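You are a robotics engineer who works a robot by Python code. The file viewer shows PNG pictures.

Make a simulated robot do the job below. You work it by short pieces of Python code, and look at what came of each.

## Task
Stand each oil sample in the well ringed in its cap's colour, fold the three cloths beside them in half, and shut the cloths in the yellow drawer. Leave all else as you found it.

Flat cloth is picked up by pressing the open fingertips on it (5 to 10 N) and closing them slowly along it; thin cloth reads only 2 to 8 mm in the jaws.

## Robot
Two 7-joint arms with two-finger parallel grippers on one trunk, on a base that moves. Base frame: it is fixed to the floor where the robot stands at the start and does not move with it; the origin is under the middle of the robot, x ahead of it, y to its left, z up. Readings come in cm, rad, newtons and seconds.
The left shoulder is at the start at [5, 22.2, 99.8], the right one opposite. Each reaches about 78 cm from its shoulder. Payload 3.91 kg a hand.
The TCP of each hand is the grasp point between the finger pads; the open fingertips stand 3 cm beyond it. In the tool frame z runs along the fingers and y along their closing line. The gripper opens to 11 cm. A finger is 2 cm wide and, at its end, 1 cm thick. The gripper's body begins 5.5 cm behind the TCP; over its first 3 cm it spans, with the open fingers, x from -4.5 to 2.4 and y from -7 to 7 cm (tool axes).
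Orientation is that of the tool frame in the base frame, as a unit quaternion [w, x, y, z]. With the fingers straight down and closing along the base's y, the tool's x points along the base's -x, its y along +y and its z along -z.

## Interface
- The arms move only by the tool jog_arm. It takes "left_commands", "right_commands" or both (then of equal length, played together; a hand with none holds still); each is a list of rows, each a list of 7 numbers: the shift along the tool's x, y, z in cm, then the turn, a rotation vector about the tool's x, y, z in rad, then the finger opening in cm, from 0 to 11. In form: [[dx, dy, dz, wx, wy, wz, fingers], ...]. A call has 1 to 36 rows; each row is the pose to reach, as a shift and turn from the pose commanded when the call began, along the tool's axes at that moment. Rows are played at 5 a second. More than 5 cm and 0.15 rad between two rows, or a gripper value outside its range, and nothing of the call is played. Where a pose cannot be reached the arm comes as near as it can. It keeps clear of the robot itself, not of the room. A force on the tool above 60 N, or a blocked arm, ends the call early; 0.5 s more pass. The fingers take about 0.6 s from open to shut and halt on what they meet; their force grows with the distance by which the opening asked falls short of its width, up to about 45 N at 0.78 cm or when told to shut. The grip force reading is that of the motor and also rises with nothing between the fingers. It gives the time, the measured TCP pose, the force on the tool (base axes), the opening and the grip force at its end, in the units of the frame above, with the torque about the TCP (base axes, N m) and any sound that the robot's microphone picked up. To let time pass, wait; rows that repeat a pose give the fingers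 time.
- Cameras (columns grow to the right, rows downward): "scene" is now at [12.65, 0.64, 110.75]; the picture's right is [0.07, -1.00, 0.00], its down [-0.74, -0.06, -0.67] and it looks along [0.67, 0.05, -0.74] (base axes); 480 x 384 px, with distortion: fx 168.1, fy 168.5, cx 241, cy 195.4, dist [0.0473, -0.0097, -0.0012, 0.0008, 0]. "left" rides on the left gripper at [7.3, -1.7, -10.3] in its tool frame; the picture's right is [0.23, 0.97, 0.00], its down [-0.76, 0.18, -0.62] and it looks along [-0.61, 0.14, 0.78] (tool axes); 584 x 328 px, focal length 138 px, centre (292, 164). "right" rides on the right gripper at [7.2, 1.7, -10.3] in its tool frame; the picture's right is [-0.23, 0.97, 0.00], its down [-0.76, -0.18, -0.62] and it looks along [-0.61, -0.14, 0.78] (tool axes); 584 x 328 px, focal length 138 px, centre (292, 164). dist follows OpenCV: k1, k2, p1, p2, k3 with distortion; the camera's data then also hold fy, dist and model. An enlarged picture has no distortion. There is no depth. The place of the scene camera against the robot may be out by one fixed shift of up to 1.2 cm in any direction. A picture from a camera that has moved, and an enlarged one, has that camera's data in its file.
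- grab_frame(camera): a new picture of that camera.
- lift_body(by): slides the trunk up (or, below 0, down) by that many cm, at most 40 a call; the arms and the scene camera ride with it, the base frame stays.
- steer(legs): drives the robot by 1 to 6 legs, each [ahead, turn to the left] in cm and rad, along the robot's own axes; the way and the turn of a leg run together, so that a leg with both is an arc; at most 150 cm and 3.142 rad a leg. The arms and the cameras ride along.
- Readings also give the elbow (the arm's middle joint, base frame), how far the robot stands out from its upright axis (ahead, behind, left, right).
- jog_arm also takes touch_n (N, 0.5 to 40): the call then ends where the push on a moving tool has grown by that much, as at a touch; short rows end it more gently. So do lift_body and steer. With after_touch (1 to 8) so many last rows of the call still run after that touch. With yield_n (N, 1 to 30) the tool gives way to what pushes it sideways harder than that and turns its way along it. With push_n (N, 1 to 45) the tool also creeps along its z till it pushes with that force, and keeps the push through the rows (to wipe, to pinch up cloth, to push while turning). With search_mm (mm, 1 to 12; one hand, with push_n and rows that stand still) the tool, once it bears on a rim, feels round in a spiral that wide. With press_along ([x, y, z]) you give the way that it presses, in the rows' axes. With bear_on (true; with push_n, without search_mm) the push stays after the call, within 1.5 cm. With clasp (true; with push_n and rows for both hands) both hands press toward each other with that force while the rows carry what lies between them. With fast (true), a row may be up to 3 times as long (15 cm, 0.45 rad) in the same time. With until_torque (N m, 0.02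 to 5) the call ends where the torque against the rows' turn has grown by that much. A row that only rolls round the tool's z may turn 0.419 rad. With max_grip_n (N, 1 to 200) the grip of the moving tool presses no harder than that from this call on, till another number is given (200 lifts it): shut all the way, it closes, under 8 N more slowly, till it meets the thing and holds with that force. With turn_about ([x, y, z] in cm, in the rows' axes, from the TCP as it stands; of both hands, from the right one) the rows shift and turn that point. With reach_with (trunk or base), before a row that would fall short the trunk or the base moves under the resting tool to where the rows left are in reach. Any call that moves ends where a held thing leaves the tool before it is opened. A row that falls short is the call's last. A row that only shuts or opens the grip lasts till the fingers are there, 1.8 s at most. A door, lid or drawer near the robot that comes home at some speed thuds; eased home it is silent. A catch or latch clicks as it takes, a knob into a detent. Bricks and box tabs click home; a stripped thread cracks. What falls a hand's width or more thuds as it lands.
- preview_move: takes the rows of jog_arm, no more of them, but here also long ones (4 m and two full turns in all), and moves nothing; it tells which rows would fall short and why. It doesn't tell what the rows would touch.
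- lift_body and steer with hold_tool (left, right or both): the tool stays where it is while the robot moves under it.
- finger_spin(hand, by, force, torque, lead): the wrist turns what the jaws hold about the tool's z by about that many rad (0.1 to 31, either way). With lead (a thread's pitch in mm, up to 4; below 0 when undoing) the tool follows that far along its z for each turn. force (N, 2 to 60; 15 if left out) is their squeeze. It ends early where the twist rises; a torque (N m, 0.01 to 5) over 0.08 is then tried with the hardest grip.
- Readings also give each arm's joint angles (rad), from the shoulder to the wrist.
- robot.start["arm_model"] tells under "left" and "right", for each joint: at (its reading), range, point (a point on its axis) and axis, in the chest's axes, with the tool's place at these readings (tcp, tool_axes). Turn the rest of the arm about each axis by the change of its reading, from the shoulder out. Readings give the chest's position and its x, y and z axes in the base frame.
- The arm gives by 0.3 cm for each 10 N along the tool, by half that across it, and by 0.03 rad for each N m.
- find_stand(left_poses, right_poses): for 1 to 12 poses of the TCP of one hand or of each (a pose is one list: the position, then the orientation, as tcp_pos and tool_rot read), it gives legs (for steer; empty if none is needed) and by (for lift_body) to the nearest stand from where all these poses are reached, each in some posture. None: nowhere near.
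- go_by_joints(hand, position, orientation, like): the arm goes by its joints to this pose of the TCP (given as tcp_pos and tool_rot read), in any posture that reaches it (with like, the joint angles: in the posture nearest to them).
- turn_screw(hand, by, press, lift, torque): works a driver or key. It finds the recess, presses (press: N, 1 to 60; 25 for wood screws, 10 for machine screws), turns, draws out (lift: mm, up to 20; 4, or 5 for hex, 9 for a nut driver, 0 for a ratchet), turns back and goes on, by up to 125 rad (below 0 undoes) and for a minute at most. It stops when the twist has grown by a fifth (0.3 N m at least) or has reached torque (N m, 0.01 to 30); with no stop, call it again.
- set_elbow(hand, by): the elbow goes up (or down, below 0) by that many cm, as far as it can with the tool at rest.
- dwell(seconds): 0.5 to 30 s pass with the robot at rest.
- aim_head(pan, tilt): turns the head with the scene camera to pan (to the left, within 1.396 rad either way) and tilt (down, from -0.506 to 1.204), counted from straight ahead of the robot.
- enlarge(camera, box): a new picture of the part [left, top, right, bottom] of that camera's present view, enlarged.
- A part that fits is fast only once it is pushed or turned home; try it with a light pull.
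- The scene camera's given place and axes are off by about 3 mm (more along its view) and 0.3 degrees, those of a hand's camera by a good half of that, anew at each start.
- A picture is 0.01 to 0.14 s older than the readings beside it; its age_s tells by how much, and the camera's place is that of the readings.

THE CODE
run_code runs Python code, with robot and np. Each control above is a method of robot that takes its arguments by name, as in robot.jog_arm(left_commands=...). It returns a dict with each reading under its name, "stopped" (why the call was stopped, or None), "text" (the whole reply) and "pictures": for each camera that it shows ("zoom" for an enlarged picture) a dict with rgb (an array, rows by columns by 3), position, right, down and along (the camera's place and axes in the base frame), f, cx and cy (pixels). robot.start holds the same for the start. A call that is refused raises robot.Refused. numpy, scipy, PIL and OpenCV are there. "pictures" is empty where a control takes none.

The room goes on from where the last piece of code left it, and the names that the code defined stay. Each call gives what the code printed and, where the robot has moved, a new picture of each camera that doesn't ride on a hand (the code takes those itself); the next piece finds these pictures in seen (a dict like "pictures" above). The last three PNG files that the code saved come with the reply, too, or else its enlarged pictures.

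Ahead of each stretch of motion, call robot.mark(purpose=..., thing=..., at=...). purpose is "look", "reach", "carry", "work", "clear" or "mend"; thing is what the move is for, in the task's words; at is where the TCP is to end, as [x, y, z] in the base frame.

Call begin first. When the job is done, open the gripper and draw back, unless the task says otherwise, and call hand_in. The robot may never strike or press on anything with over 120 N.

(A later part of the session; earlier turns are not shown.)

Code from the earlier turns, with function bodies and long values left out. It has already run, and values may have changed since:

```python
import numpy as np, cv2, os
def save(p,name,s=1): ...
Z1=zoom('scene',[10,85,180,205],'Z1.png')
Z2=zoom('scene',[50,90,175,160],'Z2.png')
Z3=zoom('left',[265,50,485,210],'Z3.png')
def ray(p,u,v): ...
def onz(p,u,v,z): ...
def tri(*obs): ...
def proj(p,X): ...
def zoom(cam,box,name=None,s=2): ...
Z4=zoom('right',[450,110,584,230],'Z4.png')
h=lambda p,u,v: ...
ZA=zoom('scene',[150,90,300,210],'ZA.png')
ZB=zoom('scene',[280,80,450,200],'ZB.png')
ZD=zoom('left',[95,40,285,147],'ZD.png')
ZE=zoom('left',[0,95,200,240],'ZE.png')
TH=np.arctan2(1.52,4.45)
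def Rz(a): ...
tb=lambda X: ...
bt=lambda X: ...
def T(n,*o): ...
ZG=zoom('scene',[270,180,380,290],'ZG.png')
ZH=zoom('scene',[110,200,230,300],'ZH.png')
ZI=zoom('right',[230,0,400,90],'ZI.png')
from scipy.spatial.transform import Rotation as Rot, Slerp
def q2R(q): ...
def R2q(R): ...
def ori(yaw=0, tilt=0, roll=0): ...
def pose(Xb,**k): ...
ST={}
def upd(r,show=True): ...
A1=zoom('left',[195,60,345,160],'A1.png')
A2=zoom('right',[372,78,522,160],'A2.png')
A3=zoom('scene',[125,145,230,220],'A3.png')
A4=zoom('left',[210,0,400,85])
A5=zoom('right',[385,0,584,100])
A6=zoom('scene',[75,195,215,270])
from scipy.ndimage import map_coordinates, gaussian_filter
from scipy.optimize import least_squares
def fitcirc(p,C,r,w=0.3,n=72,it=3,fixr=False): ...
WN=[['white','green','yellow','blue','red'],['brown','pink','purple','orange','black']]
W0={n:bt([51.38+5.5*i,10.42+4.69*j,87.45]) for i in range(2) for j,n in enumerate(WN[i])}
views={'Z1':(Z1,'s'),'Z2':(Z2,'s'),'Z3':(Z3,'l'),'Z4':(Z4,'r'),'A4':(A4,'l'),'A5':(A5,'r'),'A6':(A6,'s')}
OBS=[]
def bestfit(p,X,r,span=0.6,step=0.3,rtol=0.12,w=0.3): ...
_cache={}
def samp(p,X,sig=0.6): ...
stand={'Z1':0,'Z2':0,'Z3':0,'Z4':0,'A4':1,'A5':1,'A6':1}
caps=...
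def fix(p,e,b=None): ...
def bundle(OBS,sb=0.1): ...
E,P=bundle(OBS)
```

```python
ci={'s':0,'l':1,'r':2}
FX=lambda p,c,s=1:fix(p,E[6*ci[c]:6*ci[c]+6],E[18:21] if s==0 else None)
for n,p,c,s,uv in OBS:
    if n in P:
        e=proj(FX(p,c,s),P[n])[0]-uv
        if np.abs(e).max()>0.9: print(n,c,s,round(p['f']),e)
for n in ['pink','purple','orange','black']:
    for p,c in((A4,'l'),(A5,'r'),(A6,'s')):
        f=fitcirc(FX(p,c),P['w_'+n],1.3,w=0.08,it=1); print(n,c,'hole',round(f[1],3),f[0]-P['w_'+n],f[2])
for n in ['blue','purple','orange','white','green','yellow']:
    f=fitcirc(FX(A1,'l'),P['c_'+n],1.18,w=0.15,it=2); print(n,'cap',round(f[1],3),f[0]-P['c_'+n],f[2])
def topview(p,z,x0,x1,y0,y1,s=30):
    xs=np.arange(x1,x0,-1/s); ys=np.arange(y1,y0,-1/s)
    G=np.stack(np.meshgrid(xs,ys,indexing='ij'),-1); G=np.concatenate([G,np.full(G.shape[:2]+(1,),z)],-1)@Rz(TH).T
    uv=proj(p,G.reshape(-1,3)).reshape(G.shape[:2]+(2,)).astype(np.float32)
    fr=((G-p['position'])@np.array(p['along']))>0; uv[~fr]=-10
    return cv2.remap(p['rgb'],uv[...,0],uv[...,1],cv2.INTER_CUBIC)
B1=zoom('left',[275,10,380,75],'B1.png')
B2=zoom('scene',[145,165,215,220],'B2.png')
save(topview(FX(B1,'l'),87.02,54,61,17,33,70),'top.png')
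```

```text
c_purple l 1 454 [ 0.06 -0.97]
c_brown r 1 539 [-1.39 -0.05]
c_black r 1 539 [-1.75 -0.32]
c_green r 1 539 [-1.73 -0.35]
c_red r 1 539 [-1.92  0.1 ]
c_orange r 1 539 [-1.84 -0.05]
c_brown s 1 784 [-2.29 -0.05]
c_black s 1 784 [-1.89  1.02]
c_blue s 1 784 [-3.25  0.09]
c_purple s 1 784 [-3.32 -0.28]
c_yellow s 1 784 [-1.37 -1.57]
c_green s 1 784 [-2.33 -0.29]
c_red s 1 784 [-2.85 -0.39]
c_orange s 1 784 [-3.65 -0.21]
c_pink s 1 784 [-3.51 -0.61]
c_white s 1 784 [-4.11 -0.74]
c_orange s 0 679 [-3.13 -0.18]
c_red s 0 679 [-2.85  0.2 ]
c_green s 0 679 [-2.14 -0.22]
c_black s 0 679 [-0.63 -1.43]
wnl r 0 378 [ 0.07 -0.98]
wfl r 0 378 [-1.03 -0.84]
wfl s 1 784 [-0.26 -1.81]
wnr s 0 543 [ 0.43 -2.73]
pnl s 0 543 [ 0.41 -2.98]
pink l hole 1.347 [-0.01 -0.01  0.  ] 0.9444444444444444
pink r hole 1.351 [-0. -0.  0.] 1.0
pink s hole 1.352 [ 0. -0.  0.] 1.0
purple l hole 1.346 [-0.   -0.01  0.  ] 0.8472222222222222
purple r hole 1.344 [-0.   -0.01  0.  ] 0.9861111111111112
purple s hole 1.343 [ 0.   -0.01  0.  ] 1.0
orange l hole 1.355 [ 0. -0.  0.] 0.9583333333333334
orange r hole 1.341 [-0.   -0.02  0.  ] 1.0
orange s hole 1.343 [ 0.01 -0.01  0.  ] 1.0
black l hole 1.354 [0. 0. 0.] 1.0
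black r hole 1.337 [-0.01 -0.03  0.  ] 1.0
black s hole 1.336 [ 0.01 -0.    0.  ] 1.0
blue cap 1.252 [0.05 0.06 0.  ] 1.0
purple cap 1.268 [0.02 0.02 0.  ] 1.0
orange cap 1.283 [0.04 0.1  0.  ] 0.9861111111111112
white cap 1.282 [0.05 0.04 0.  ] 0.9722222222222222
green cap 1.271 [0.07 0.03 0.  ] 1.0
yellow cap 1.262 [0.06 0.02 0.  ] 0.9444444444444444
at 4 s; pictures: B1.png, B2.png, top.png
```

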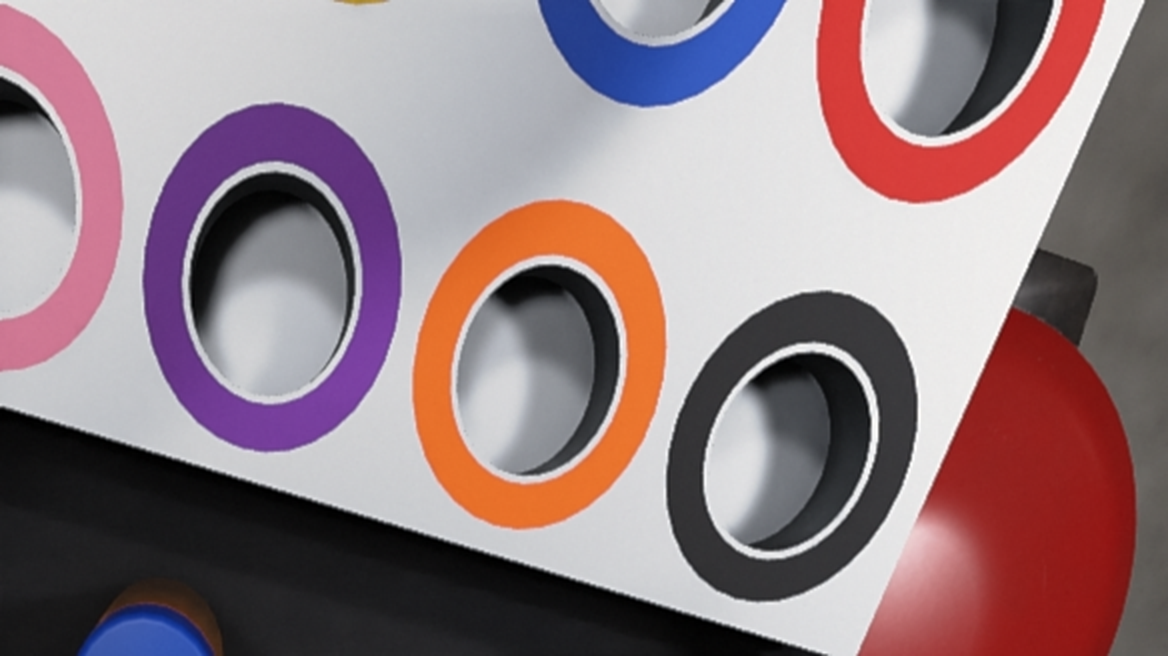

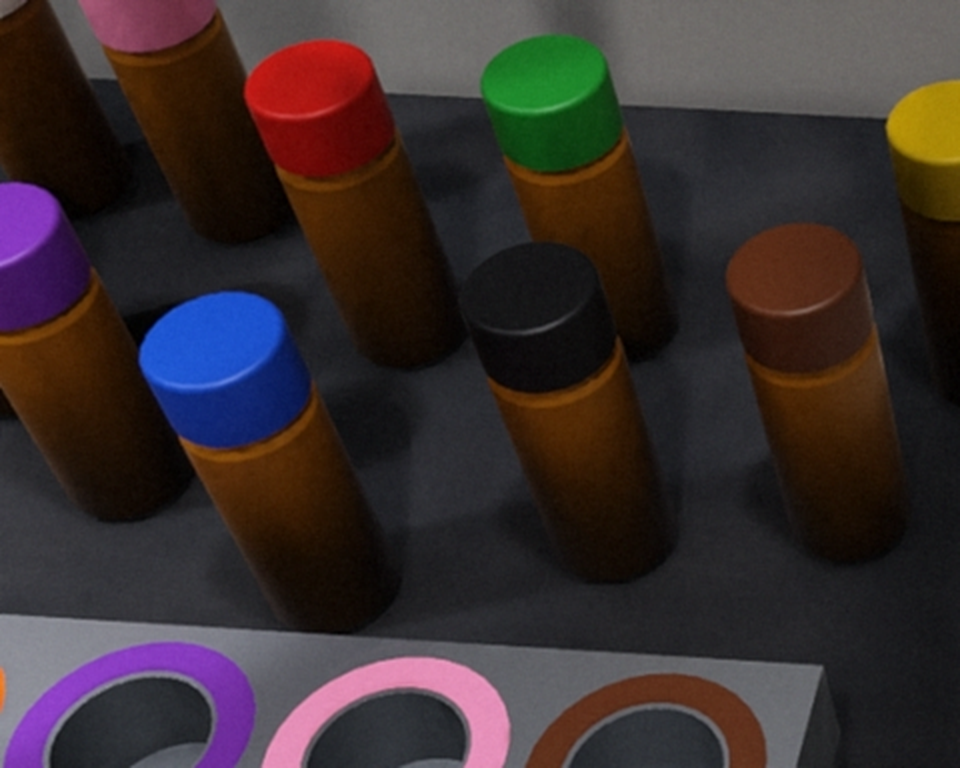

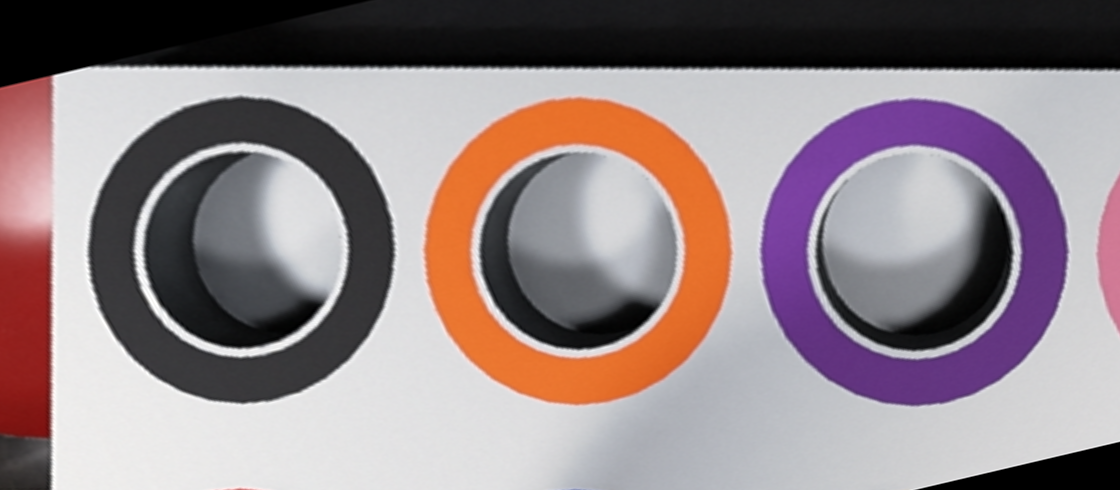

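```python
def fix2(p,e,sh=None):
    q=fix(p,e[:6]); 
    if sh is not None: q['position']=q['position']+sh
    return q
def bundle2(OBS,sf=1e-5,sw=0.7,sc=0.3,sp=0.05,verbose=True):
    names=sorted(set(o[0] for o in OBS)); names=[n for n in names if sum(o[0]==n for o in OBS)>1]
    X0=np.array([tri(*[(o[1],*o[4]) for o in OBS if o[0]==n])[0] for n in names])
    keys=sorted(set((o[2],o[3]) for o in OBS))
    pri=np.array([sc,sc,sc,.005,.005,.005]+[.17,.17,.17,.003,.003,.003]*2+[sw]*3+[sf]*3+[sp,sp,sp,sp/50,sp/50,sp/50]*len(keys)); N=len(pri)
    def cam(x,p,c,s):
        k=24+6*keys.index((c,s))
        q=fix2(p,x[6*ci[c]:6*ci[c]+6]+x[k:k+6],x[18:21] if c=='s' else None); q['f']=p['f']*(1+x[21+ci[c]]); return q
    def f(x):
        X=x[N:].reshape(-1,3); res=[]; cc={}
        for n,p,c,s,uv in OBS:
            if n not in names: continue
            if id(p) not in cc: cc[id(p)]=cam(x,p,c,s)
            res+=list((proj(cc[id(p)],X[names.index(n)])[0]-uv)/(0.3 if n[:2]=='w_' else 0.8))
        return np.concatenate([res,x[:N]/pri])
    s=least_squares(f,np.concatenate([np.zeros(N),X0.ravel()]),loss='soft_l1',x_scale='jac')
    x=s.x; P=dict(zip(names,x[N:].reshape(-1,3)))
    print('rms',np.sqrt(np.mean(s.fun[:-N]**2)),'max',np.abs(s.fun[:-N]).max(),'cost',s.cost)
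    for i in range(3): print(' ',x[6*i:6*i+3],np.degrees(x[6*i+3:6*i+6]),'f%',100*x[21+i])
    print('  world shift',x[18:21])
    for k,key in enumerate(keys): print('  ',key,x[24+6*k:27+6*k],np.degrees(x[27+6*k:30+6*k]))
    for n in ['w_white','w_black','c_blue','c_white','c_yellow','wnl','wfl','leg']: print('   ',n,tb(P[n]))
    return x[:N],P
_=bundle2(OBS)
_=bundle2(OBS,sf=0.01,sw=0.01,sc=0.7)
_=bundle2(OBS,sf=0.01,sw=0.7,sc=0.3)
```

```text
rms 0.45958772609506954 max 1.429816238059658 cost 23.41723585209052
  [ 0.03  0.11 -0.1 ] [0.17 0.1  0.11] f% 8.722371316052374e-07
  [-0.02  0.07 -0.22] [-0.05 -0.03 -0.08] f% -1.920184152801967e-06
  [ 0.03 -0.06  0.26] [ 0.08 -0.01 -0.06] f% -1.2645445331955284e-07
  world shift [-0.49 -0.75  0.  ]
   ('l', 0) [ 0.   -0.   -0.01] [-0.    0.   -0.02]
   ('l', 1) [-0.    0.01 -0.01] [-0.   -0.01  0.01]
   ('r', 0) [ 0. -0. -0.] [-0.03  0.02 -0.02]
   ('r', 1) [ 0.   -0.    0.01] [ 0.04 -0.02  0.01]
   ('s', 0) [-0. -0. -0.] [-0.03 -0.    0.  ]
   ('s', 1) [ 0.    0.01 -0.  ] [0.03 0.   0.  ]
    w_white [51.68 10.32 87.06]
    w_black [57.34 29.52 87.03]
    c_blue [63.1  19.05 91.59]
    c_white [74.79 29.77 91.56]
    c_yellow [70.21  6.51 91.55]
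    wnl [47.6   5.53 84.1 ]
    wfl [75.82  4.72 84.18]
    leg [47.93 28.52  1.85]
rms 0.46643835308451986 max 1.539984860727183 cost 26.37523969465159
  [ 0.56  0.58 -0.54] [0.19 0.12 0.2 ] f% -0.057265097851375325
  [ 0.01  0.14 -0.1 ] [-0.05 -0.06 -0.01] f% -0.6102627466449597
  [ 0.05 -0.04  0.26] [0.09 0.01 0.  ] f% -0.043110607471634796
  world shift [-0. -0.  0.]
   ('l', 0) [ 0.02 -0.01 -0.01] [ 0.    0.01 -0.02]
   ('l', 1) [-0.02  0.02  0.  ] [-0.01 -0.01  0.01]
   ('r', 0) [ 0.   -0.01 -0.01] [-0.02  0.03 -0.02]
   ('r', 1) [0.   0.01 0.02] [ 0.03 -0.02  0.02]
   ('s', 0) [ 0.06 -0.04  0.03] [-0.    0.05  0.02]
   ('s', 1) [-0.05  0.04 -0.03] [ 0.01 -0.04 -0.01]
    w_white [51.73 10.37 87.1 ]
    w_black [57.4  29.56 87.1 ]
    c_blue [63.15 19.09 91.65]
    c_white [74.84 29.79 91.63]
    c_yellow [70.23  6.52 91.61]
    wnl [47.64  5.58 84.13]
    wfl [75.82  4.72 84.27]
    leg [47.88 28.46  2.36]
rms 0.45090532472763456 max 1.529134295363027 cost 22.66718991803048
  [ 0.    0.12 -0.12] [0.23 0.08 0.12] f% -0.01183860210666496
  [-0.02  0.09 -0.15] [-0.04 -0.04 -0.05] f% -0.7977901576212264
  [ 0.02 -0.05  0.23] [ 0.07  0.02 -0.04] f% -0.19402173508116208
  world shift [-0.52 -0.78  0.04]
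   ('l', 0) [-0.   -0.   -0.01] [-0.    0.   -0.02]
   ('l', 1) [-0.    0.01  0.  ] [-0.   -0.01  0.02]
   ('r', 0) [-0. -0.  0.] [-0.03  0.02 -0.01]
   ('r', 1) [ 0.   -0.    0.01] [ 0.04 -0.02  0.01]
   ('s', 0) [-0. -0.  0.] [-0.02  0.    0.  ]
   ('s', 1) [ 0.    0.01 -0.  ] [0.03 0.   0.  ]
    w_white [51.63 10.33 87.16]
    w_black [57.29 29.52 87.15]
    c_blue [63.05 19.05 91.7 ]
    c_white [74.71 29.76 91.69]
    c_yellow [70.12  6.51 91.68]
    wnl [47.55  5.54 84.2 ]
    wfl [75.69  4.71 84.36]
    leg [47.7  28.29  2.81]
at 4 s; pictures: none, as the robot has not moved
```

```python
XB,P=bundle2(OBS)
def CAL(p,c): return fix2(p,XB[6*ci[c]:6*ci[c]+6],XB[18:21] if c=='s' else None)
F1=zoom('scene',[245,75,335,180],'F1.png')
for n,p,c,u,v in [('back skirt',ZG,'s',0,286),('back skirt',ZG,'s',322,216),('right skirt',ZG,'s',370,238),('right skirt',ZG,'s',585,565),('back skirt',ZH,'s',560,295),('legBL br',ZH,'s',486,320),('legFL fr',ZH,'s',482,666)]:
    print(n,tb(onz(*h(CAL(p,c),u,v),0)))
for n,p,c,u,v in [('far edge',A1,'l',400,475),('far edge',A1,'l',750,547),('far edge',A2,'r',400,550),('far edge',A3,'s',700,296),('left edge',A1,'l',1000,405),('near edge',ZD,'l',600,303),('near L',Z3,'l',961,41),('near R',ZB,'s',892,337),('far R',ZE,'l',210,590)]:
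    print(n,tb(onz(*h(CAL(p,c),u,v),84.05)))
# side section of the right hand in its tool frame (plane x=+1, the fingers' near face)
def toolview(p,side,x,y0,y1,z0,z1,s=40):
    Rm=q2R(ST[side+'_tool_rot']); t=np.array(ST[side+'_tcp_pos'])
    ys=np.arange(y1,y0,-1/s); zs=np.arange(z0,z1,1/s)
    Y,Z=np.meshgrid(ys,zs); G=np.stack([np.full(Y.shape,x),Y,Z],-1)@Rm.T+t
    uv=proj(p,G.reshape(-1,3)).reshape(G.shape[:2]+(2,)).astype(np.float32)
    im=cv2.remap(p['rgb'],uv[...,0],uv[...,1],cv2.INTER_CUBIC)
    im=(255*(im/255.)**0.55).astype(np.uint8)
    for y in range(int(np.ceil(y0)),int(y1)+1): 
        cv2.line(im,(int((y1-y)*s),0),(int((y1-y)*s),im.shape[0]),(0,255,0),1); cv2.putText(im,str(y),(int((y1-y)*s)+2,12),0,0.45,(255,255,0),1)
    for z in range(int(np.ceil(z0)),int(z1)+1): 
        cv2.line(im,(0,int((z-z0)*s)),(im.shape[1],int((z-z0)*s)),(0,255,0),1); cv2.putText(im,str(z),(2,int((z-z0)*s)-2),0,0.45,(255,255,0),1)
    return im
save(toolview(CAL(F1,'s'),'right',1.0,3,10,-7,4,70),'F1t.png')
F2=zoom('scene',[10,0,180,140],'F2.png')
```

```text
rms 0.45958772609506954 max 1.429816238059658 cost 23.41723585209052
  [ 0.03  0.11 -0.1 ] [0.17 0.1  0.11] f% 8.722371316052374e-07
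  [-0.02  0.07 -0.22] [-0.05 -0.03 -0.08] f% -1.920184152801967e-06
  [ 0.03 -0.06  0.26] [ 0.08 -0.01 -0.06] f% -1.2645445331955284e-07
  world shift [-0.49 -0.75  0.  ]
   ('l', 0) [ 0.   -0.   -0.01] [-0.    0.   -0.02]
   ('l', 1) [-0.    0.01 -0.01] [-0.   -0.01  0.01]
   ('r', 0) [ 0. -0. -0.] [-0.03  0.02 -0.02]
   ('r', 1) [ 0.   -0.    0.01] [ 0.04 -0.02  0.01]
   ('s', 0) [-0. -0. -0.] [-0.03 -0.    0.  ]
   ('s', 1) [ 0.    0.01 -0.  ] [0.03 0.   0.  ]
    w_white [51.68 10.32 87.06]
    w_black [57.34 29.52 87.03]
    c_blue [63.1  19.05 91.59]
    c_white [74.79 29.77 91.56]
    c_yellow [70.21  6.51 91.55]
    wnl [47.6   5.53 84.1 ]
    wfl [75.82  4.72 84.18]
    leg [47.93 28.52  1.85]
back skirt [ 79.78 -33.37   0.  ]
back skirt [ 79.45 -72.48   0.  ]
right skirt [ 75.22 -76.27   0.  ]
right skirt [ 36.47 -76.55   0.  ]
back skirt [79.16 22.46  0.  ]
legBL br [78.3  29.06  0.  ]
legFL fr [48.59 29.06  0.  ]
far edge [78.98 10.14 84.05]
far edge [78.95 25.16 84.05]
far edge [78.91 21.75 84.05]
far edge [78.81 13.35 84.05]
left edge [70.45 33.22 84.05]
near edge [45.06 -4.98 84.05]
near L [45.41 33.07 84.05]
near R [ 45.17 -75.17  84.05]
far R [ 78.38 -75.22  84.05]
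at 4 s; pictures: F1.png, F1t.png, F2.png
```

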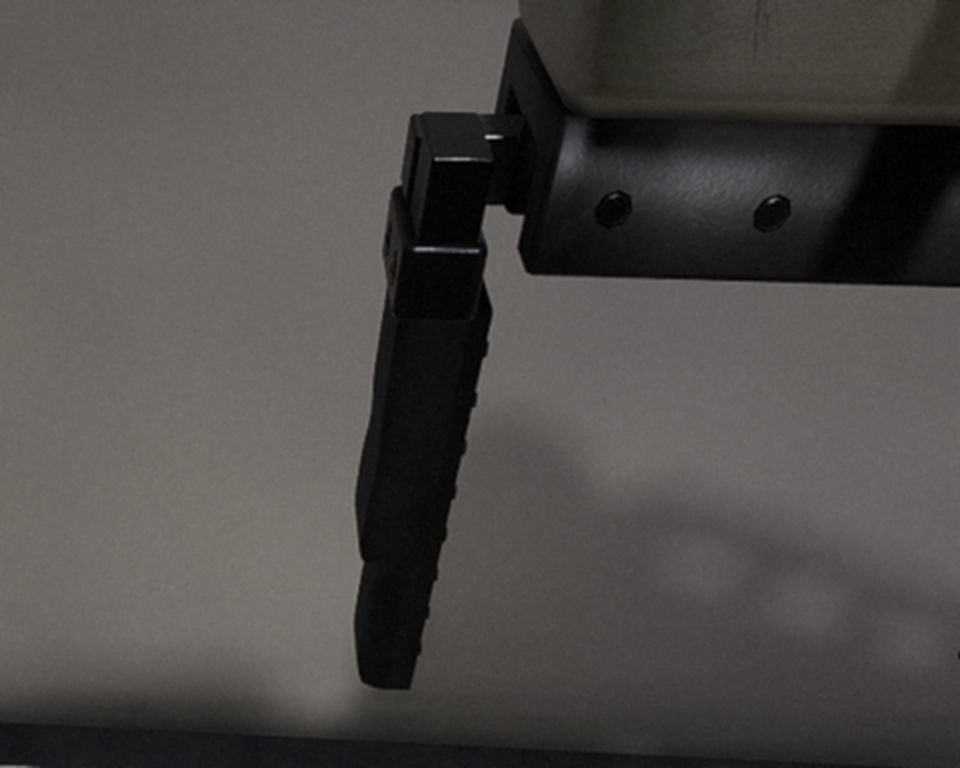

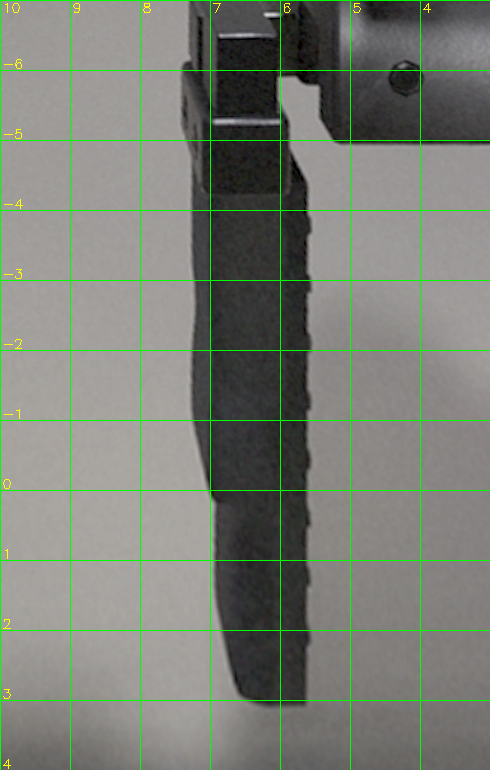

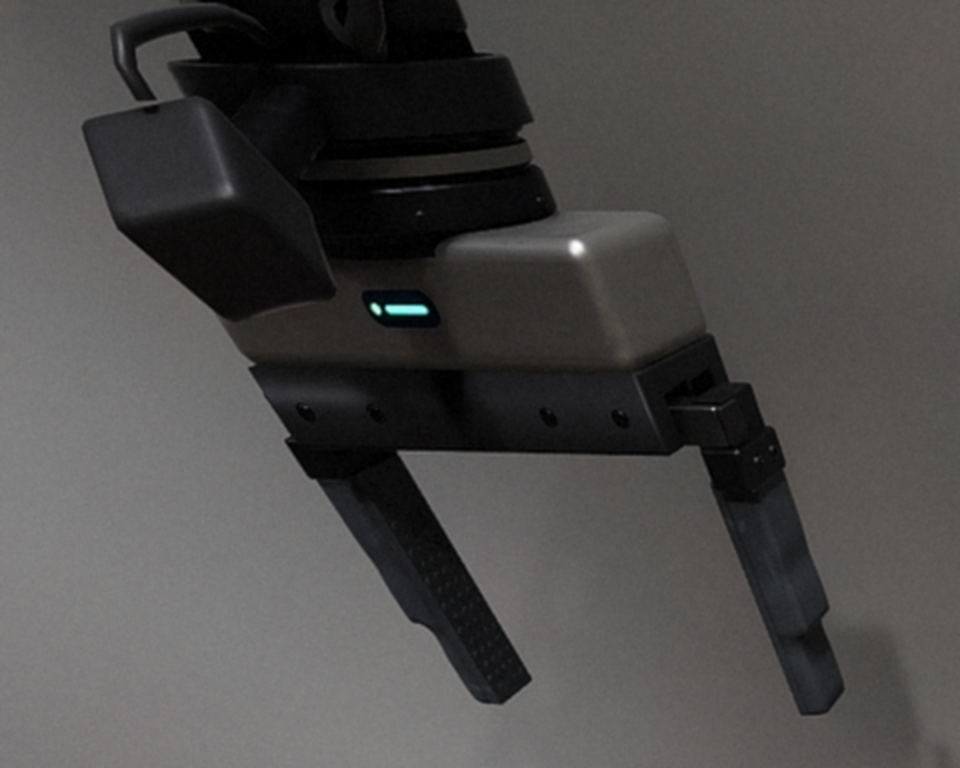

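```python
def cur(side): return tb(ST[side+'_tcp_pos']), q2R(np.array(ST[side+'_tool_rot'])/np.linalg.norm(ST[side+'_tool_rot']))
def rows_from(side,poses):
    p0,R0_=cur(side); out=[]
    for p,Rm,g in poses:
        d=R0_.T@(bt(p)-bt(p0)); w=Rot.from_matrix(R0_.T@Rm).as_rotvec()
        out.append([float(a) for a in (*d,*w,np.clip(g,0,11))])
    return out
GAP={'left':11.,'right':11.}
def dense(side,wps):
    # wps: (pos, R or None, gap or None, blend, speed); returns samples over the waypoint index
    p0,R0_=cur(side); Ps=[p0];Rs=[R0_];Gs=[GAP[side]];Bs=[0];Vs=[]
    for w in wps:
        Ps.append(np.array(w[0],float)); Rs.append(Rs[-1] if w[1] is None else w[1]); Gs.append(Gs[-1] if w[2] is None else w[2]); Bs.append(w[3]); Vs.append(w[4])
    n=len(wps); u=np.linspace(0,n,n*200+1); Ps=np.array(Ps)
    pos=np.stack([np.interp(u,range(n+1),Ps[:,k]) for k in range(3)],1)
    for i in range(1,n):
        la=np.linalg.norm(Ps[i]-Ps[i-1]); lb=np.linalg.norm(Ps[i+1]-Ps[i])
        if Bs[i]<=0 or la<1e-3 or lb<1e-3: continue
        a=min(Bs[i]/la,0.5 if (i>1 and Bs[i-1]>0) else 0.95); b=min(Bs[i]/lb,0.5 if (i<n-1 and Bs[i+1]>0) else 0.95)
        A=Ps[i]+(Ps[i-1]-Ps[i])*a; B=Ps[i]+(Ps[i+1]-Ps[i])*b
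        m=(u>=i-a)&(u<=i+b); t=np.where(u[m]<i,0.5*(u[m]-(i-a))/a,0.5+0.5*(u[m]-i)/b)[:,None]
        pos[m]=(1-t)**2*A+2*t*(1-t)*Ps[i]+t*t*B
    rot=Slerp(range(n+1),Rot.from_matrix(np.array(Rs)))(u); gap=np.interp(u,range(n+1),Gs)
    vel=np.array(Vs,float)[np.minimum(u.astype(int),n-1)]
    return u,pos,rot,gap,vel
def plan(acc=45,**hands):
    D={s:dense(s,w) for s,w in hands.items()}
    ds=0;vel=None
    for s,(u,pos,rot,gap,v) in D.items():
        d=np.maximum(np.linalg.norm(np.diff(pos,axis=0),axis=1),34*(rot[:-1].inv()*rot[1:]).magnitude())
        d=np.maximum(d,0.8*np.abs(np.diff(gap)))
        ds=np.maximum(ds,d); vel=v if vel is None else np.minimum(vel,v)
    ds=np.maximum(ds,1e-5); v=np.minimum(vel,23).copy(); v[0]=v[-1]=1.5
    for i in range(1,len(v)): v[i]=min(v[i],np.sqrt(v[i-1]**2+2*acc*ds[i-1]))
    for i in range(len(v)-2,-1,-1): v[i]=min(v[i],np.sqrt(v[i+1]**2+2*acc*ds[i]))
    t=np.concatenate([[0],np.cumsum(ds/(0.5*(v[1:]+v[:-1])))]); n=max(1,int(np.ceil(t[-1]/0.2)))
    idx=np.clip(np.searchsorted(t,np.linspace(0,t[-1],n+1)[1:]-1e-9),0,len(t)-1); idx[-1]=len(t)-1
    return {s:[(pos[i],rot[int(i)].as_matrix(),gap[i]) for i in idx] for s,(u,pos,rot,gap,v) in D.items()}
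def play(pl,show=True,**kw):
    n=len(next(iter(pl.values()))); r=None
    k=int(np.ceil(n/36)); edges=np.linspace(0,n,k+1).astype(int)
    for a,b in zip(edges[:-1],edges[1:]):
        r=robot.jog_arm(**{s+'_commands':rows_from(s,p[a:b]) for s,p in pl.items()},**kw); upd(r,False)
        for s,p in pl.items(): GAP[s]=float(p[b-1][2])
        if r['stopped']: break
    if show:
        print('t',r['t'],'rows',n,'stopped:',r['stopped'],{k:r[k] for k in r if k not in robot.start})
        for s,p in pl.items():
            pos,Rm=cur(s); print(' ',s,pos,'err',pos-p[-1][0],np.round(Rot.from_matrix(Rm@p[-1][1].T).magnitude(),3),'F',r[s+'_wrist_force'],'gap',r[s+'_finger_gap'],'grip',r[s+'_gripper_force'],'elbow',tb(r[s+'_elbow']))
    return r
def prev(**hands):
    r=robot.preview_move(**{s+'_commands':rows_from(s,p) for s,p in hands.items()}); print(r['text']); return r
def mark(purpose,thing,at): robot.mark(purpose=purpose,thing=thing,at=[round(float(a),2) for a in bt(at)])
CAP={n[2:]:tb(X) for n,X in P.items() if n[:2]=='c_'}; WELL={n[2:]:tb(X) for n,X in P.items() if n[:2]=='w_'}
for n in CAP: print(n,CAP[n],WELL[n])
ZG_=92.2
for names in (['blue','black','brown','purple','orange'],['yellow','green','red','pink','white']):
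    ps=[]
    for n in names:
        Rm=ori(tilt=0.17 if n in('pink','white') else 0)
        for X,z in((CAP[n],97),(CAP[n],ZG_),(CAP[n],101.5),(WELL[n],101.5),(WELL[n],ZG_),(WELL[n],97)): ps.append((np.array([X[0],X[1],z]),Rm,3.5))
    prev(left=ps)
```

```text
black [64.91 13.64 91.53] [57.34 29.52 87.03]
blue [63.1  19.05 91.59] [51.73 24.74 87.03]
brown [65.76  8.73 91.56] [57.28 10.31 87.07]
green [71.09 15.19 91.58] [51.69 15.12 87.05]
orange [68.49 28.18 91.53] [57.33 24.71 87.04]
pink [74.26 25.36 91.56] [57.29 15.11 87.06]
purple [65.81 24.6  91.55] [57.31 19.91 87.05]
red [70.54 19.98 91.57] [51.73 29.54 87.02]
white [74.79 29.77 91.56] [51.68 10.32 87.06]
yellow [70.21  6.51 91.55] [51.71 19.93 87.04]
every row is in reach
every row is in reach
at 4 s; pictures: scene
```

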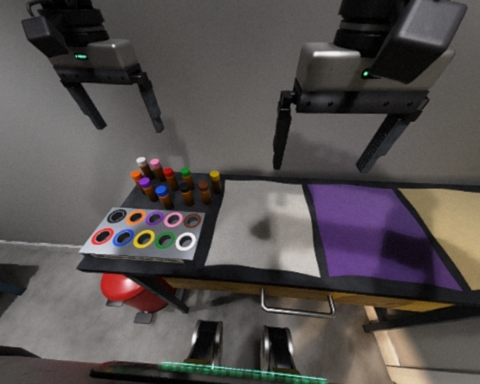

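```python
R0_=ori()
c=CAP['blue']
mark('reach','blue oil sample',[c[0],c[1],ZG_])
r=play(plan(left=[([c[0],c[1],99],R0_,3.8,3,20),([c[0],c[1],95.6],None,3.8,0,12)]))
def shot(cam,X,half,name=None,s=2):
    base=robot.grab_frame(camera=cam)['pictures'][cam]; cb=CAL(base,cam[0])
    uv=proj(cb,bt(X))[0]; d=(bt(X)-cb['position'])@cb['along']; H,W=base['rgb'].shape[:2]
    hy=max(half*base['f']/d*(1+0.5*((uv[0]-base['cx'])**2+(uv[1]-base['cy'])**2)/base['f']**2)**0.5,H/12); hx=hy*W/H
    box=[max(0,uv[0]-hx),max(0,uv[1]-hy),min(W,uv[0]+hx),min(H,uv[1]+hy)]
    p=zoom(cam,[int(round(b)) for b in box],name,s); return CAL(p,cam[0])
pl_=shot('left',[c[0],c[1],91],4.5,'a.png'); ps_=shot('scene',[c[0],c[1],92],5,'b.png'); pr_=shot('right',[c[0],c[1],92],5,'c.png')
f=fitcirc(pl_,bt(c),1.25,w=0.15); print(tb(f[0]),f[1:])
```

```text
t 5.7 rows 6 stopped: None {"left joints allow a turn about the tool's z of": [0.698, -5.236]}
  left [63.13 19.06 95.57] err [ 0.03  0.   -0.03] 0.004 F [0.3, 0.5, 0.6] gap 3.8 grip 0.0 elbow [ 45.34  41.47 118.6 ]
[63.16 19.11 91.59] (np.float64(1.26881251595464), np.float64(0.6944444444444444))
at 6 s; pictures: scene, a.png, b.png, c.png
```

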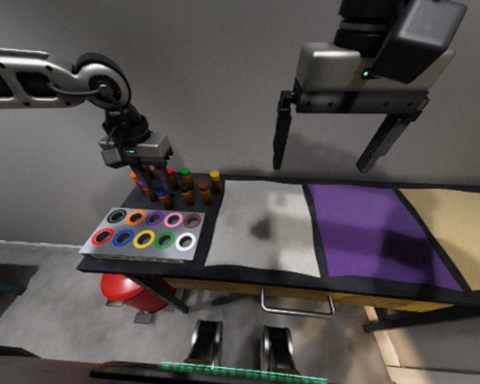

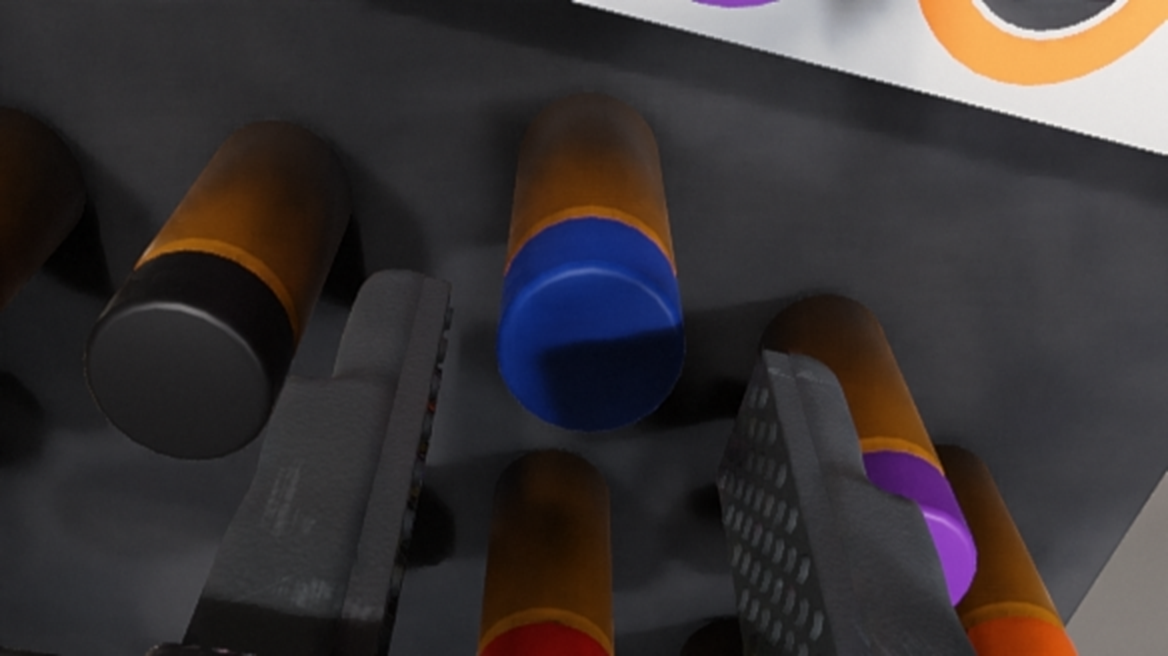

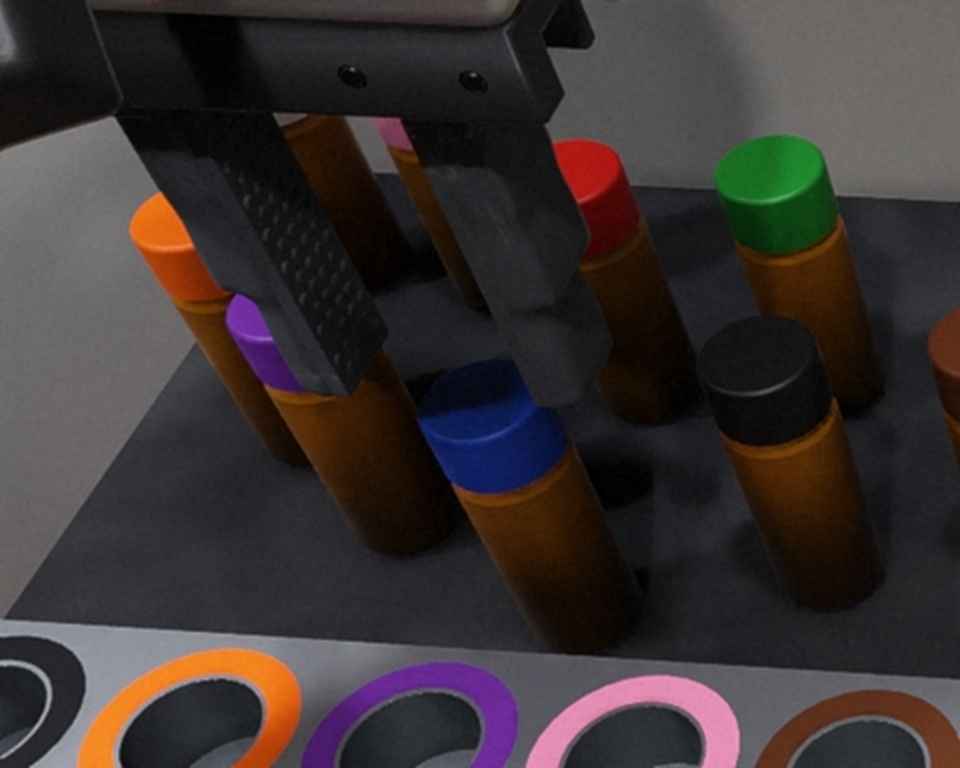

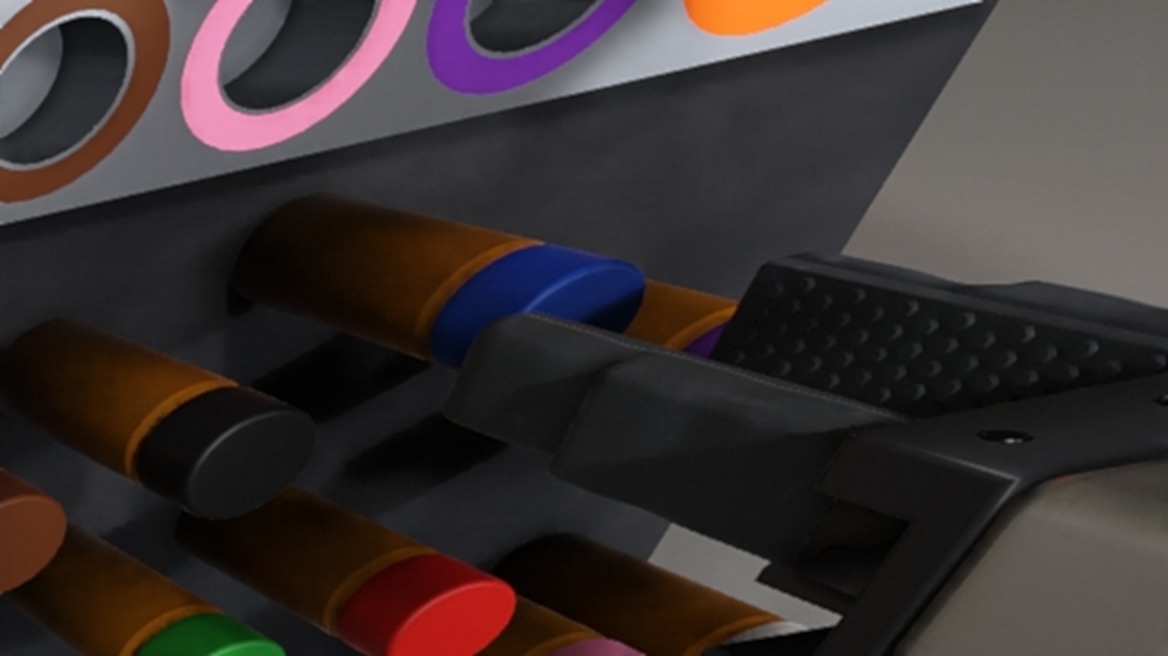

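```python
Rm=cur('left')[1]; t=np.array(ST['left_tcp_pos'])
def intool(X): return Rm.T@(X-t)
for n,u,v in [('tip -y near',450,284),('tip +y near',762,350),('tip +y far',717,468)]:
    print(n,intool(onz(*h(pl_,u,v),t[2]-3)))
X,e=tri(h(pl_,762,350),h(ps_,350,395),h(pr_,763,264)); print(intool(X),e)
X,e=tri(h(pl_,717,468),h(ps_,388,333)); print(intool(X),e)
X,e=tri(h(pl_,591,348),h(ps_,484,402)); print(tb(X),e)
```

```text
tip -y near [ 0.99 -1.97  2.99]
tip +y near [1.   2.03 3.  ]
tip +y far [-0.84  2.    3.01]
[1.01 2.02 2.96] [0.01, 0.02, 0.03]
[-0.81  1.99  2.96] [0.0, 0.0]
[63.21 19.11 91.39] [0.01, 0.01]
at 6 s; pictures: none, as the robot has not moved
```

```python
for n in CAP: CAP[n]=CAP[n]+[0.06,0.05,0]
c=CAP['blue']; w=WELL['blue']
pl=plan(left=[([c[0],c[1],ZG_],R0_,3.8,0,10)])
pl['left'].append((pl['left'][-1][0],R0_,1.5))
r=play(pl,max_grip_n=15)
assert 2.0<r['left_finger_gap']<2.7
HOLD=dict(z=cur('left')[0][2],off=c[:2]-cur('left')[0][:2])
mark('carry','blue oil sample',[w[0],w[1],ZG_+0.3])
r=play(plan(left=[([c[0],c[1],ZG_+5.5],None,None,2,15),([w[0],w[1],ZG_+5.5],None,None,2,20),([w[0],w[1],ZG_+3.6],None,None,0,8)]))
pl_=shot('left',[w[0],w[1],89.5],4,'a.png'); ps_=shot('scene',[w[0],w[1],90],4,'b.png'); pr_=shot('right',[w[0],w[1],90],4,'c.png')
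```

```text
t 8.0 rows 4 stopped: None {"left joints allow a turn about the tool's z of": [0.698, -5.236]}
  left [63.14 19.08 92.21] err [-0.03 -0.03  0.01] 0.004 F [0.0, 0.3, 1.3] gap 2.51 grip 12.4 elbow [ 45.94  41.37 117.3 ]
t 10.1 rows 8 stopped: None {"left joints allow a turn about the tool's z of": [0.698, -5.061]}
  left [51.78 24.71 95.83] err [ 0.05 -0.03  0.03] 0.0 F [0.0, 0.0, 1.5] gap 2.5 grip 12.7 elbow [ 34.06  47.44 114.4 ]
at 10 s; pictures: scene, a.png, b.png, c.png
```

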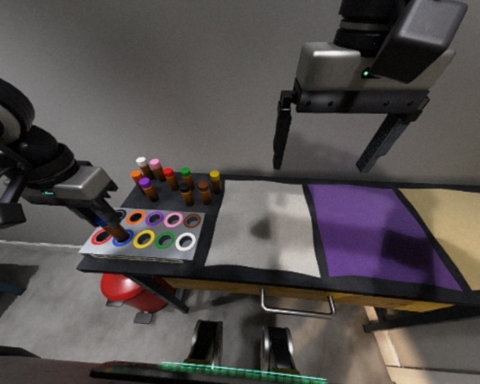

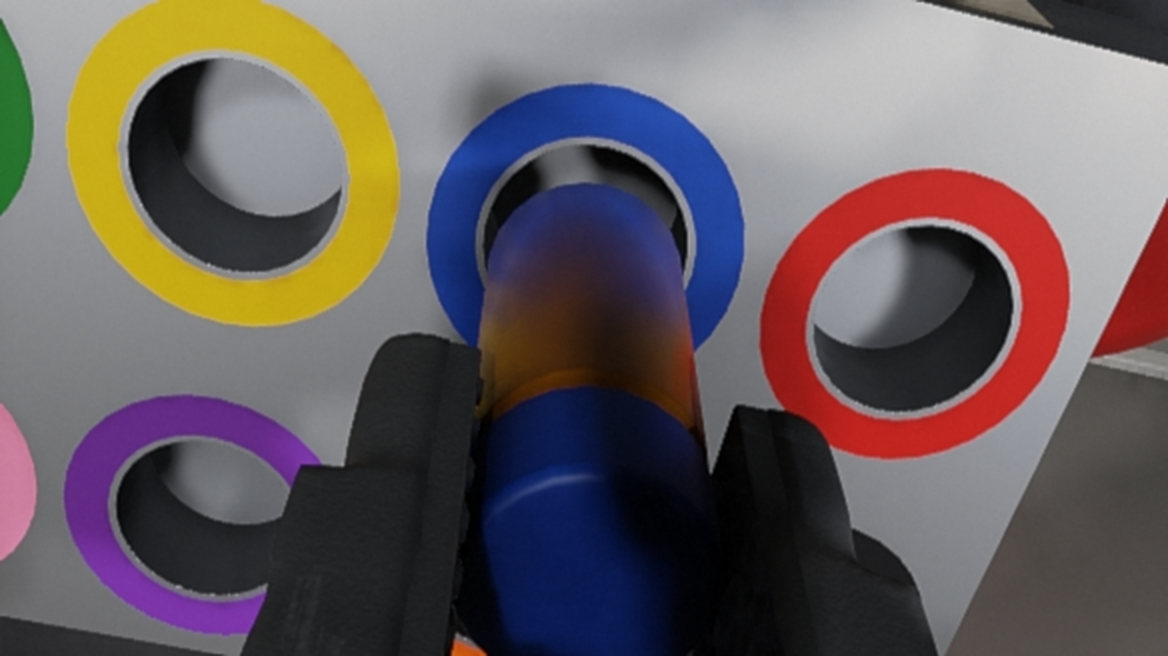

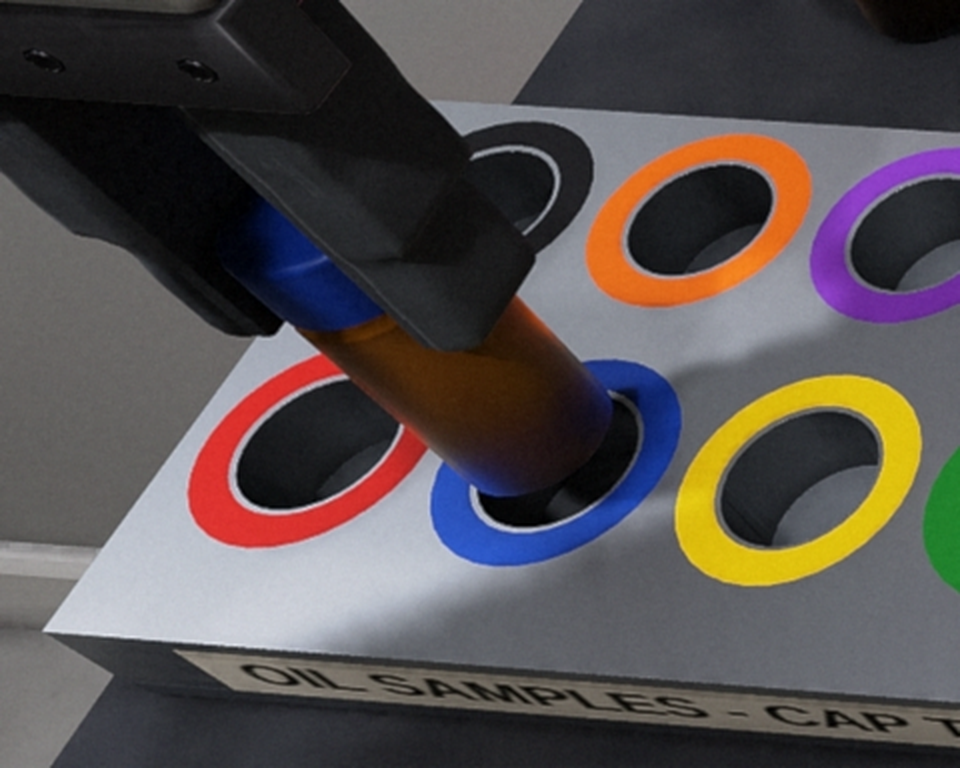

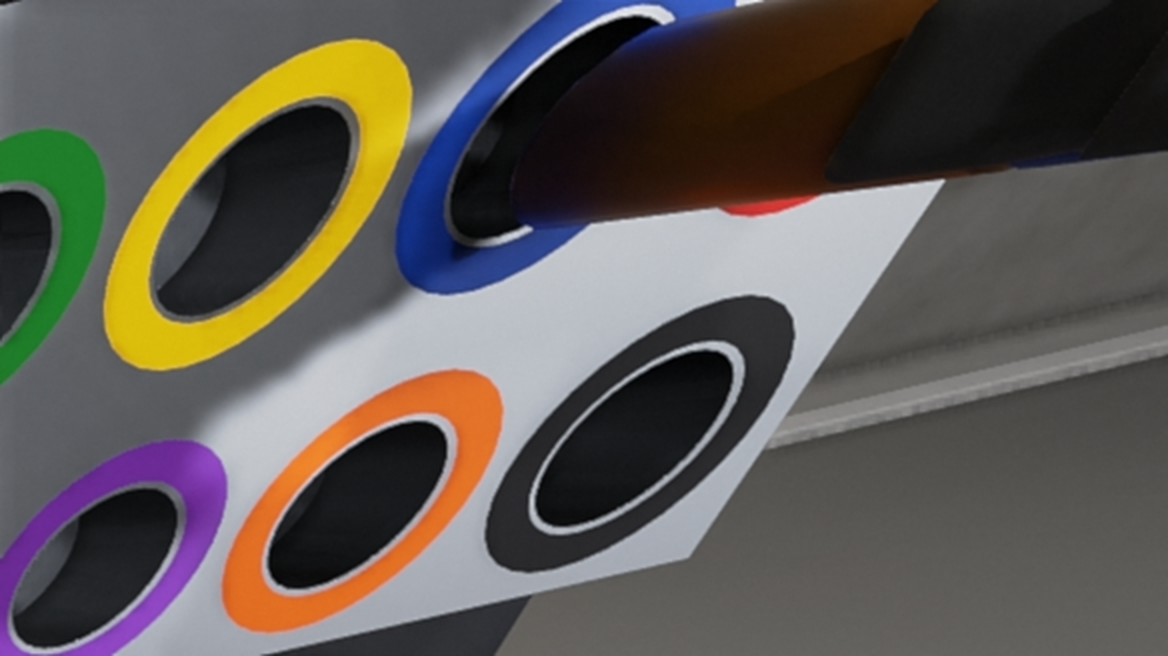

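```python
def outline(p,C,r=1.25,hmax=2.6):
    # silhouette points of the foot of an upright cylinder (C in base frame); returns points and outward pixel normals
    d=p['position'][:2]-C[:2]; a0=np.arctan2(d[1],d[0]); al=np.arccos(r/np.linalg.norm(d))
    a=a0+np.linspace(-al,al,25)[1:-1]; e=np.stack([np.cos(a),np.sin(a),0*a],1); pts=[C+r*e]; tan=[np.stack([-np.sin(a),np.cos(a),0*a],1)]; outv=[e]
    for s in(-1,1):
        b=a0+s*al; e1=np.array([np.cos(b),np.sin(b),0]); z=np.linspace(0.3,hmax,12)
        pts.append(C+r*e1+z[:,None]*[0,0,1]); tan.append(np.tile([0,0,1.],(12,1))); outv.append(np.tile(e1,(12,1)))
    pts,tan,outv=map(np.concatenate,(pts,tan,outv)); uv=proj(p,pts); t=proj(p,pts+0.01*tan)-uv; n=np.stack([t[:,1],-t[:,0]],1); n/=np.linalg.norm(n,axis=1)[:,None]
    return uv,n
def sampuv(p,uv):
    k=id(p['rgb'])
    if k not in _cache: _cache[k]=(p['rgb'],[gaussian_filter(p['rgb'][...,c].astype(float),0.6) for c in range(3)])
    return np.stack([map_coordinates(ch,[uv[...,1],uv[...,0]],order=1,cval=np.nan) for ch in _cache[k][1]],-1)
def edge_score(p,C):
    uv,n=outline(p,C); g=np.linalg.norm(np.sqrt(sampuv(p,uv+1.2*n)+2)-np.sqrt(sampuv(p,uv-1.2*n)+2),axis=1)
    return np.nansum(np.minimum(g,1.5))
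def ringalign(p,skip=()):
    ds=[]
    for n,w in WELL.items():
        f=fitcirc(p,bt(w),2.2,w=0.18,it=2)
        if f and f[2]>0.45 and abs(f[1]-2.2)<0.06: ds.append(f[0]-bt(w))
    d=np.median(ds,0) if ds else np.zeros(3)
    q=dict(p); q['position']=p['position']-d; return q,tb(d),len(ds)
def fitfoot(pics,C0,name=None,span=0.3):
    from scipy.optimize import minimize
    al=[ringalign(p) for p in pics]; qs=[a[0] for a in al]
    sc=lambda C:sum(edge_score(q,bt(C)) for q in qs)
    g=np.arange(-span,span+1e-6,0.05)
    cands=sorted([(sc(np.array(C0)+[dx,dy,0]),dx,dy) for dx in g for dy in g])[::-1][:3]
    res=min([minimize(lambda C:-sc(C),np.array(C0)+[dx,dy,0],method='Nelder-Mead',options=dict(xatol=2e-3,initial_simplex=np.array(C0)+[dx,dy,0]+np.vstack([np.zeros(3),0.05*np.eye(3)]))) for _,dx,dy in cands],key=lambda s:s.fun)
    C=res.x
    if name:
        ims=[]
        for q in qs:
            im=cv2.resize(q['rgb'],None,fx=2,fy=2,interpolation=cv2.INTER_CUBIC); im=(255*(im/255.)**0.7).astype(np.uint8)
            for u,v in outline(q,bt(C))[0]: cv2.circle(im,(int(round(2*u+.5)),int(round(2*v+.5))),2,(0,255,0),-1)
            u,v=(2*proj(q,bt(C))[0]).astype(int); im=cv2.copyMakeBorder(im,400,400,400,400,0); u=np.clip(u,-100,im.shape[1]-700); v=np.clip(v,-100,im.shape[0]-700); ims.append(im[v+150:v+650,u+170:u+630])
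        save(np.concatenate(ims,1),name)
    return C,[round(float(edge_score(q,bt(C))),1) for q in qs],[(a[1][:2],a[2]) for a in al]
tcp=cur('left')[0]
C,sc,al=fitfoot([pl_,ps_,pr_],[tcp[0]+HOLD['off'][0],tcp[1]+HOLD['off'][1],84.05+tcp[2]-HOLD['z']],'fit.png')
print('foot',C,'well',w,'off',C-w,'vs tcp',C-tcp,sc,al)
```

```text
foot [51.78 24.74 87.76] well [51.73 24.74 87.03] off [0.06 0.   0.73] vs tcp [ 0.01  0.03 -8.07] [59.2, 68.7, 54.7] [(array([0.01, 0.  ]), 4), (array([-0.03, -0.02]), 6), (array([0.02, 0.05]), 5)]
at 10 s; pictures: fit.png
```

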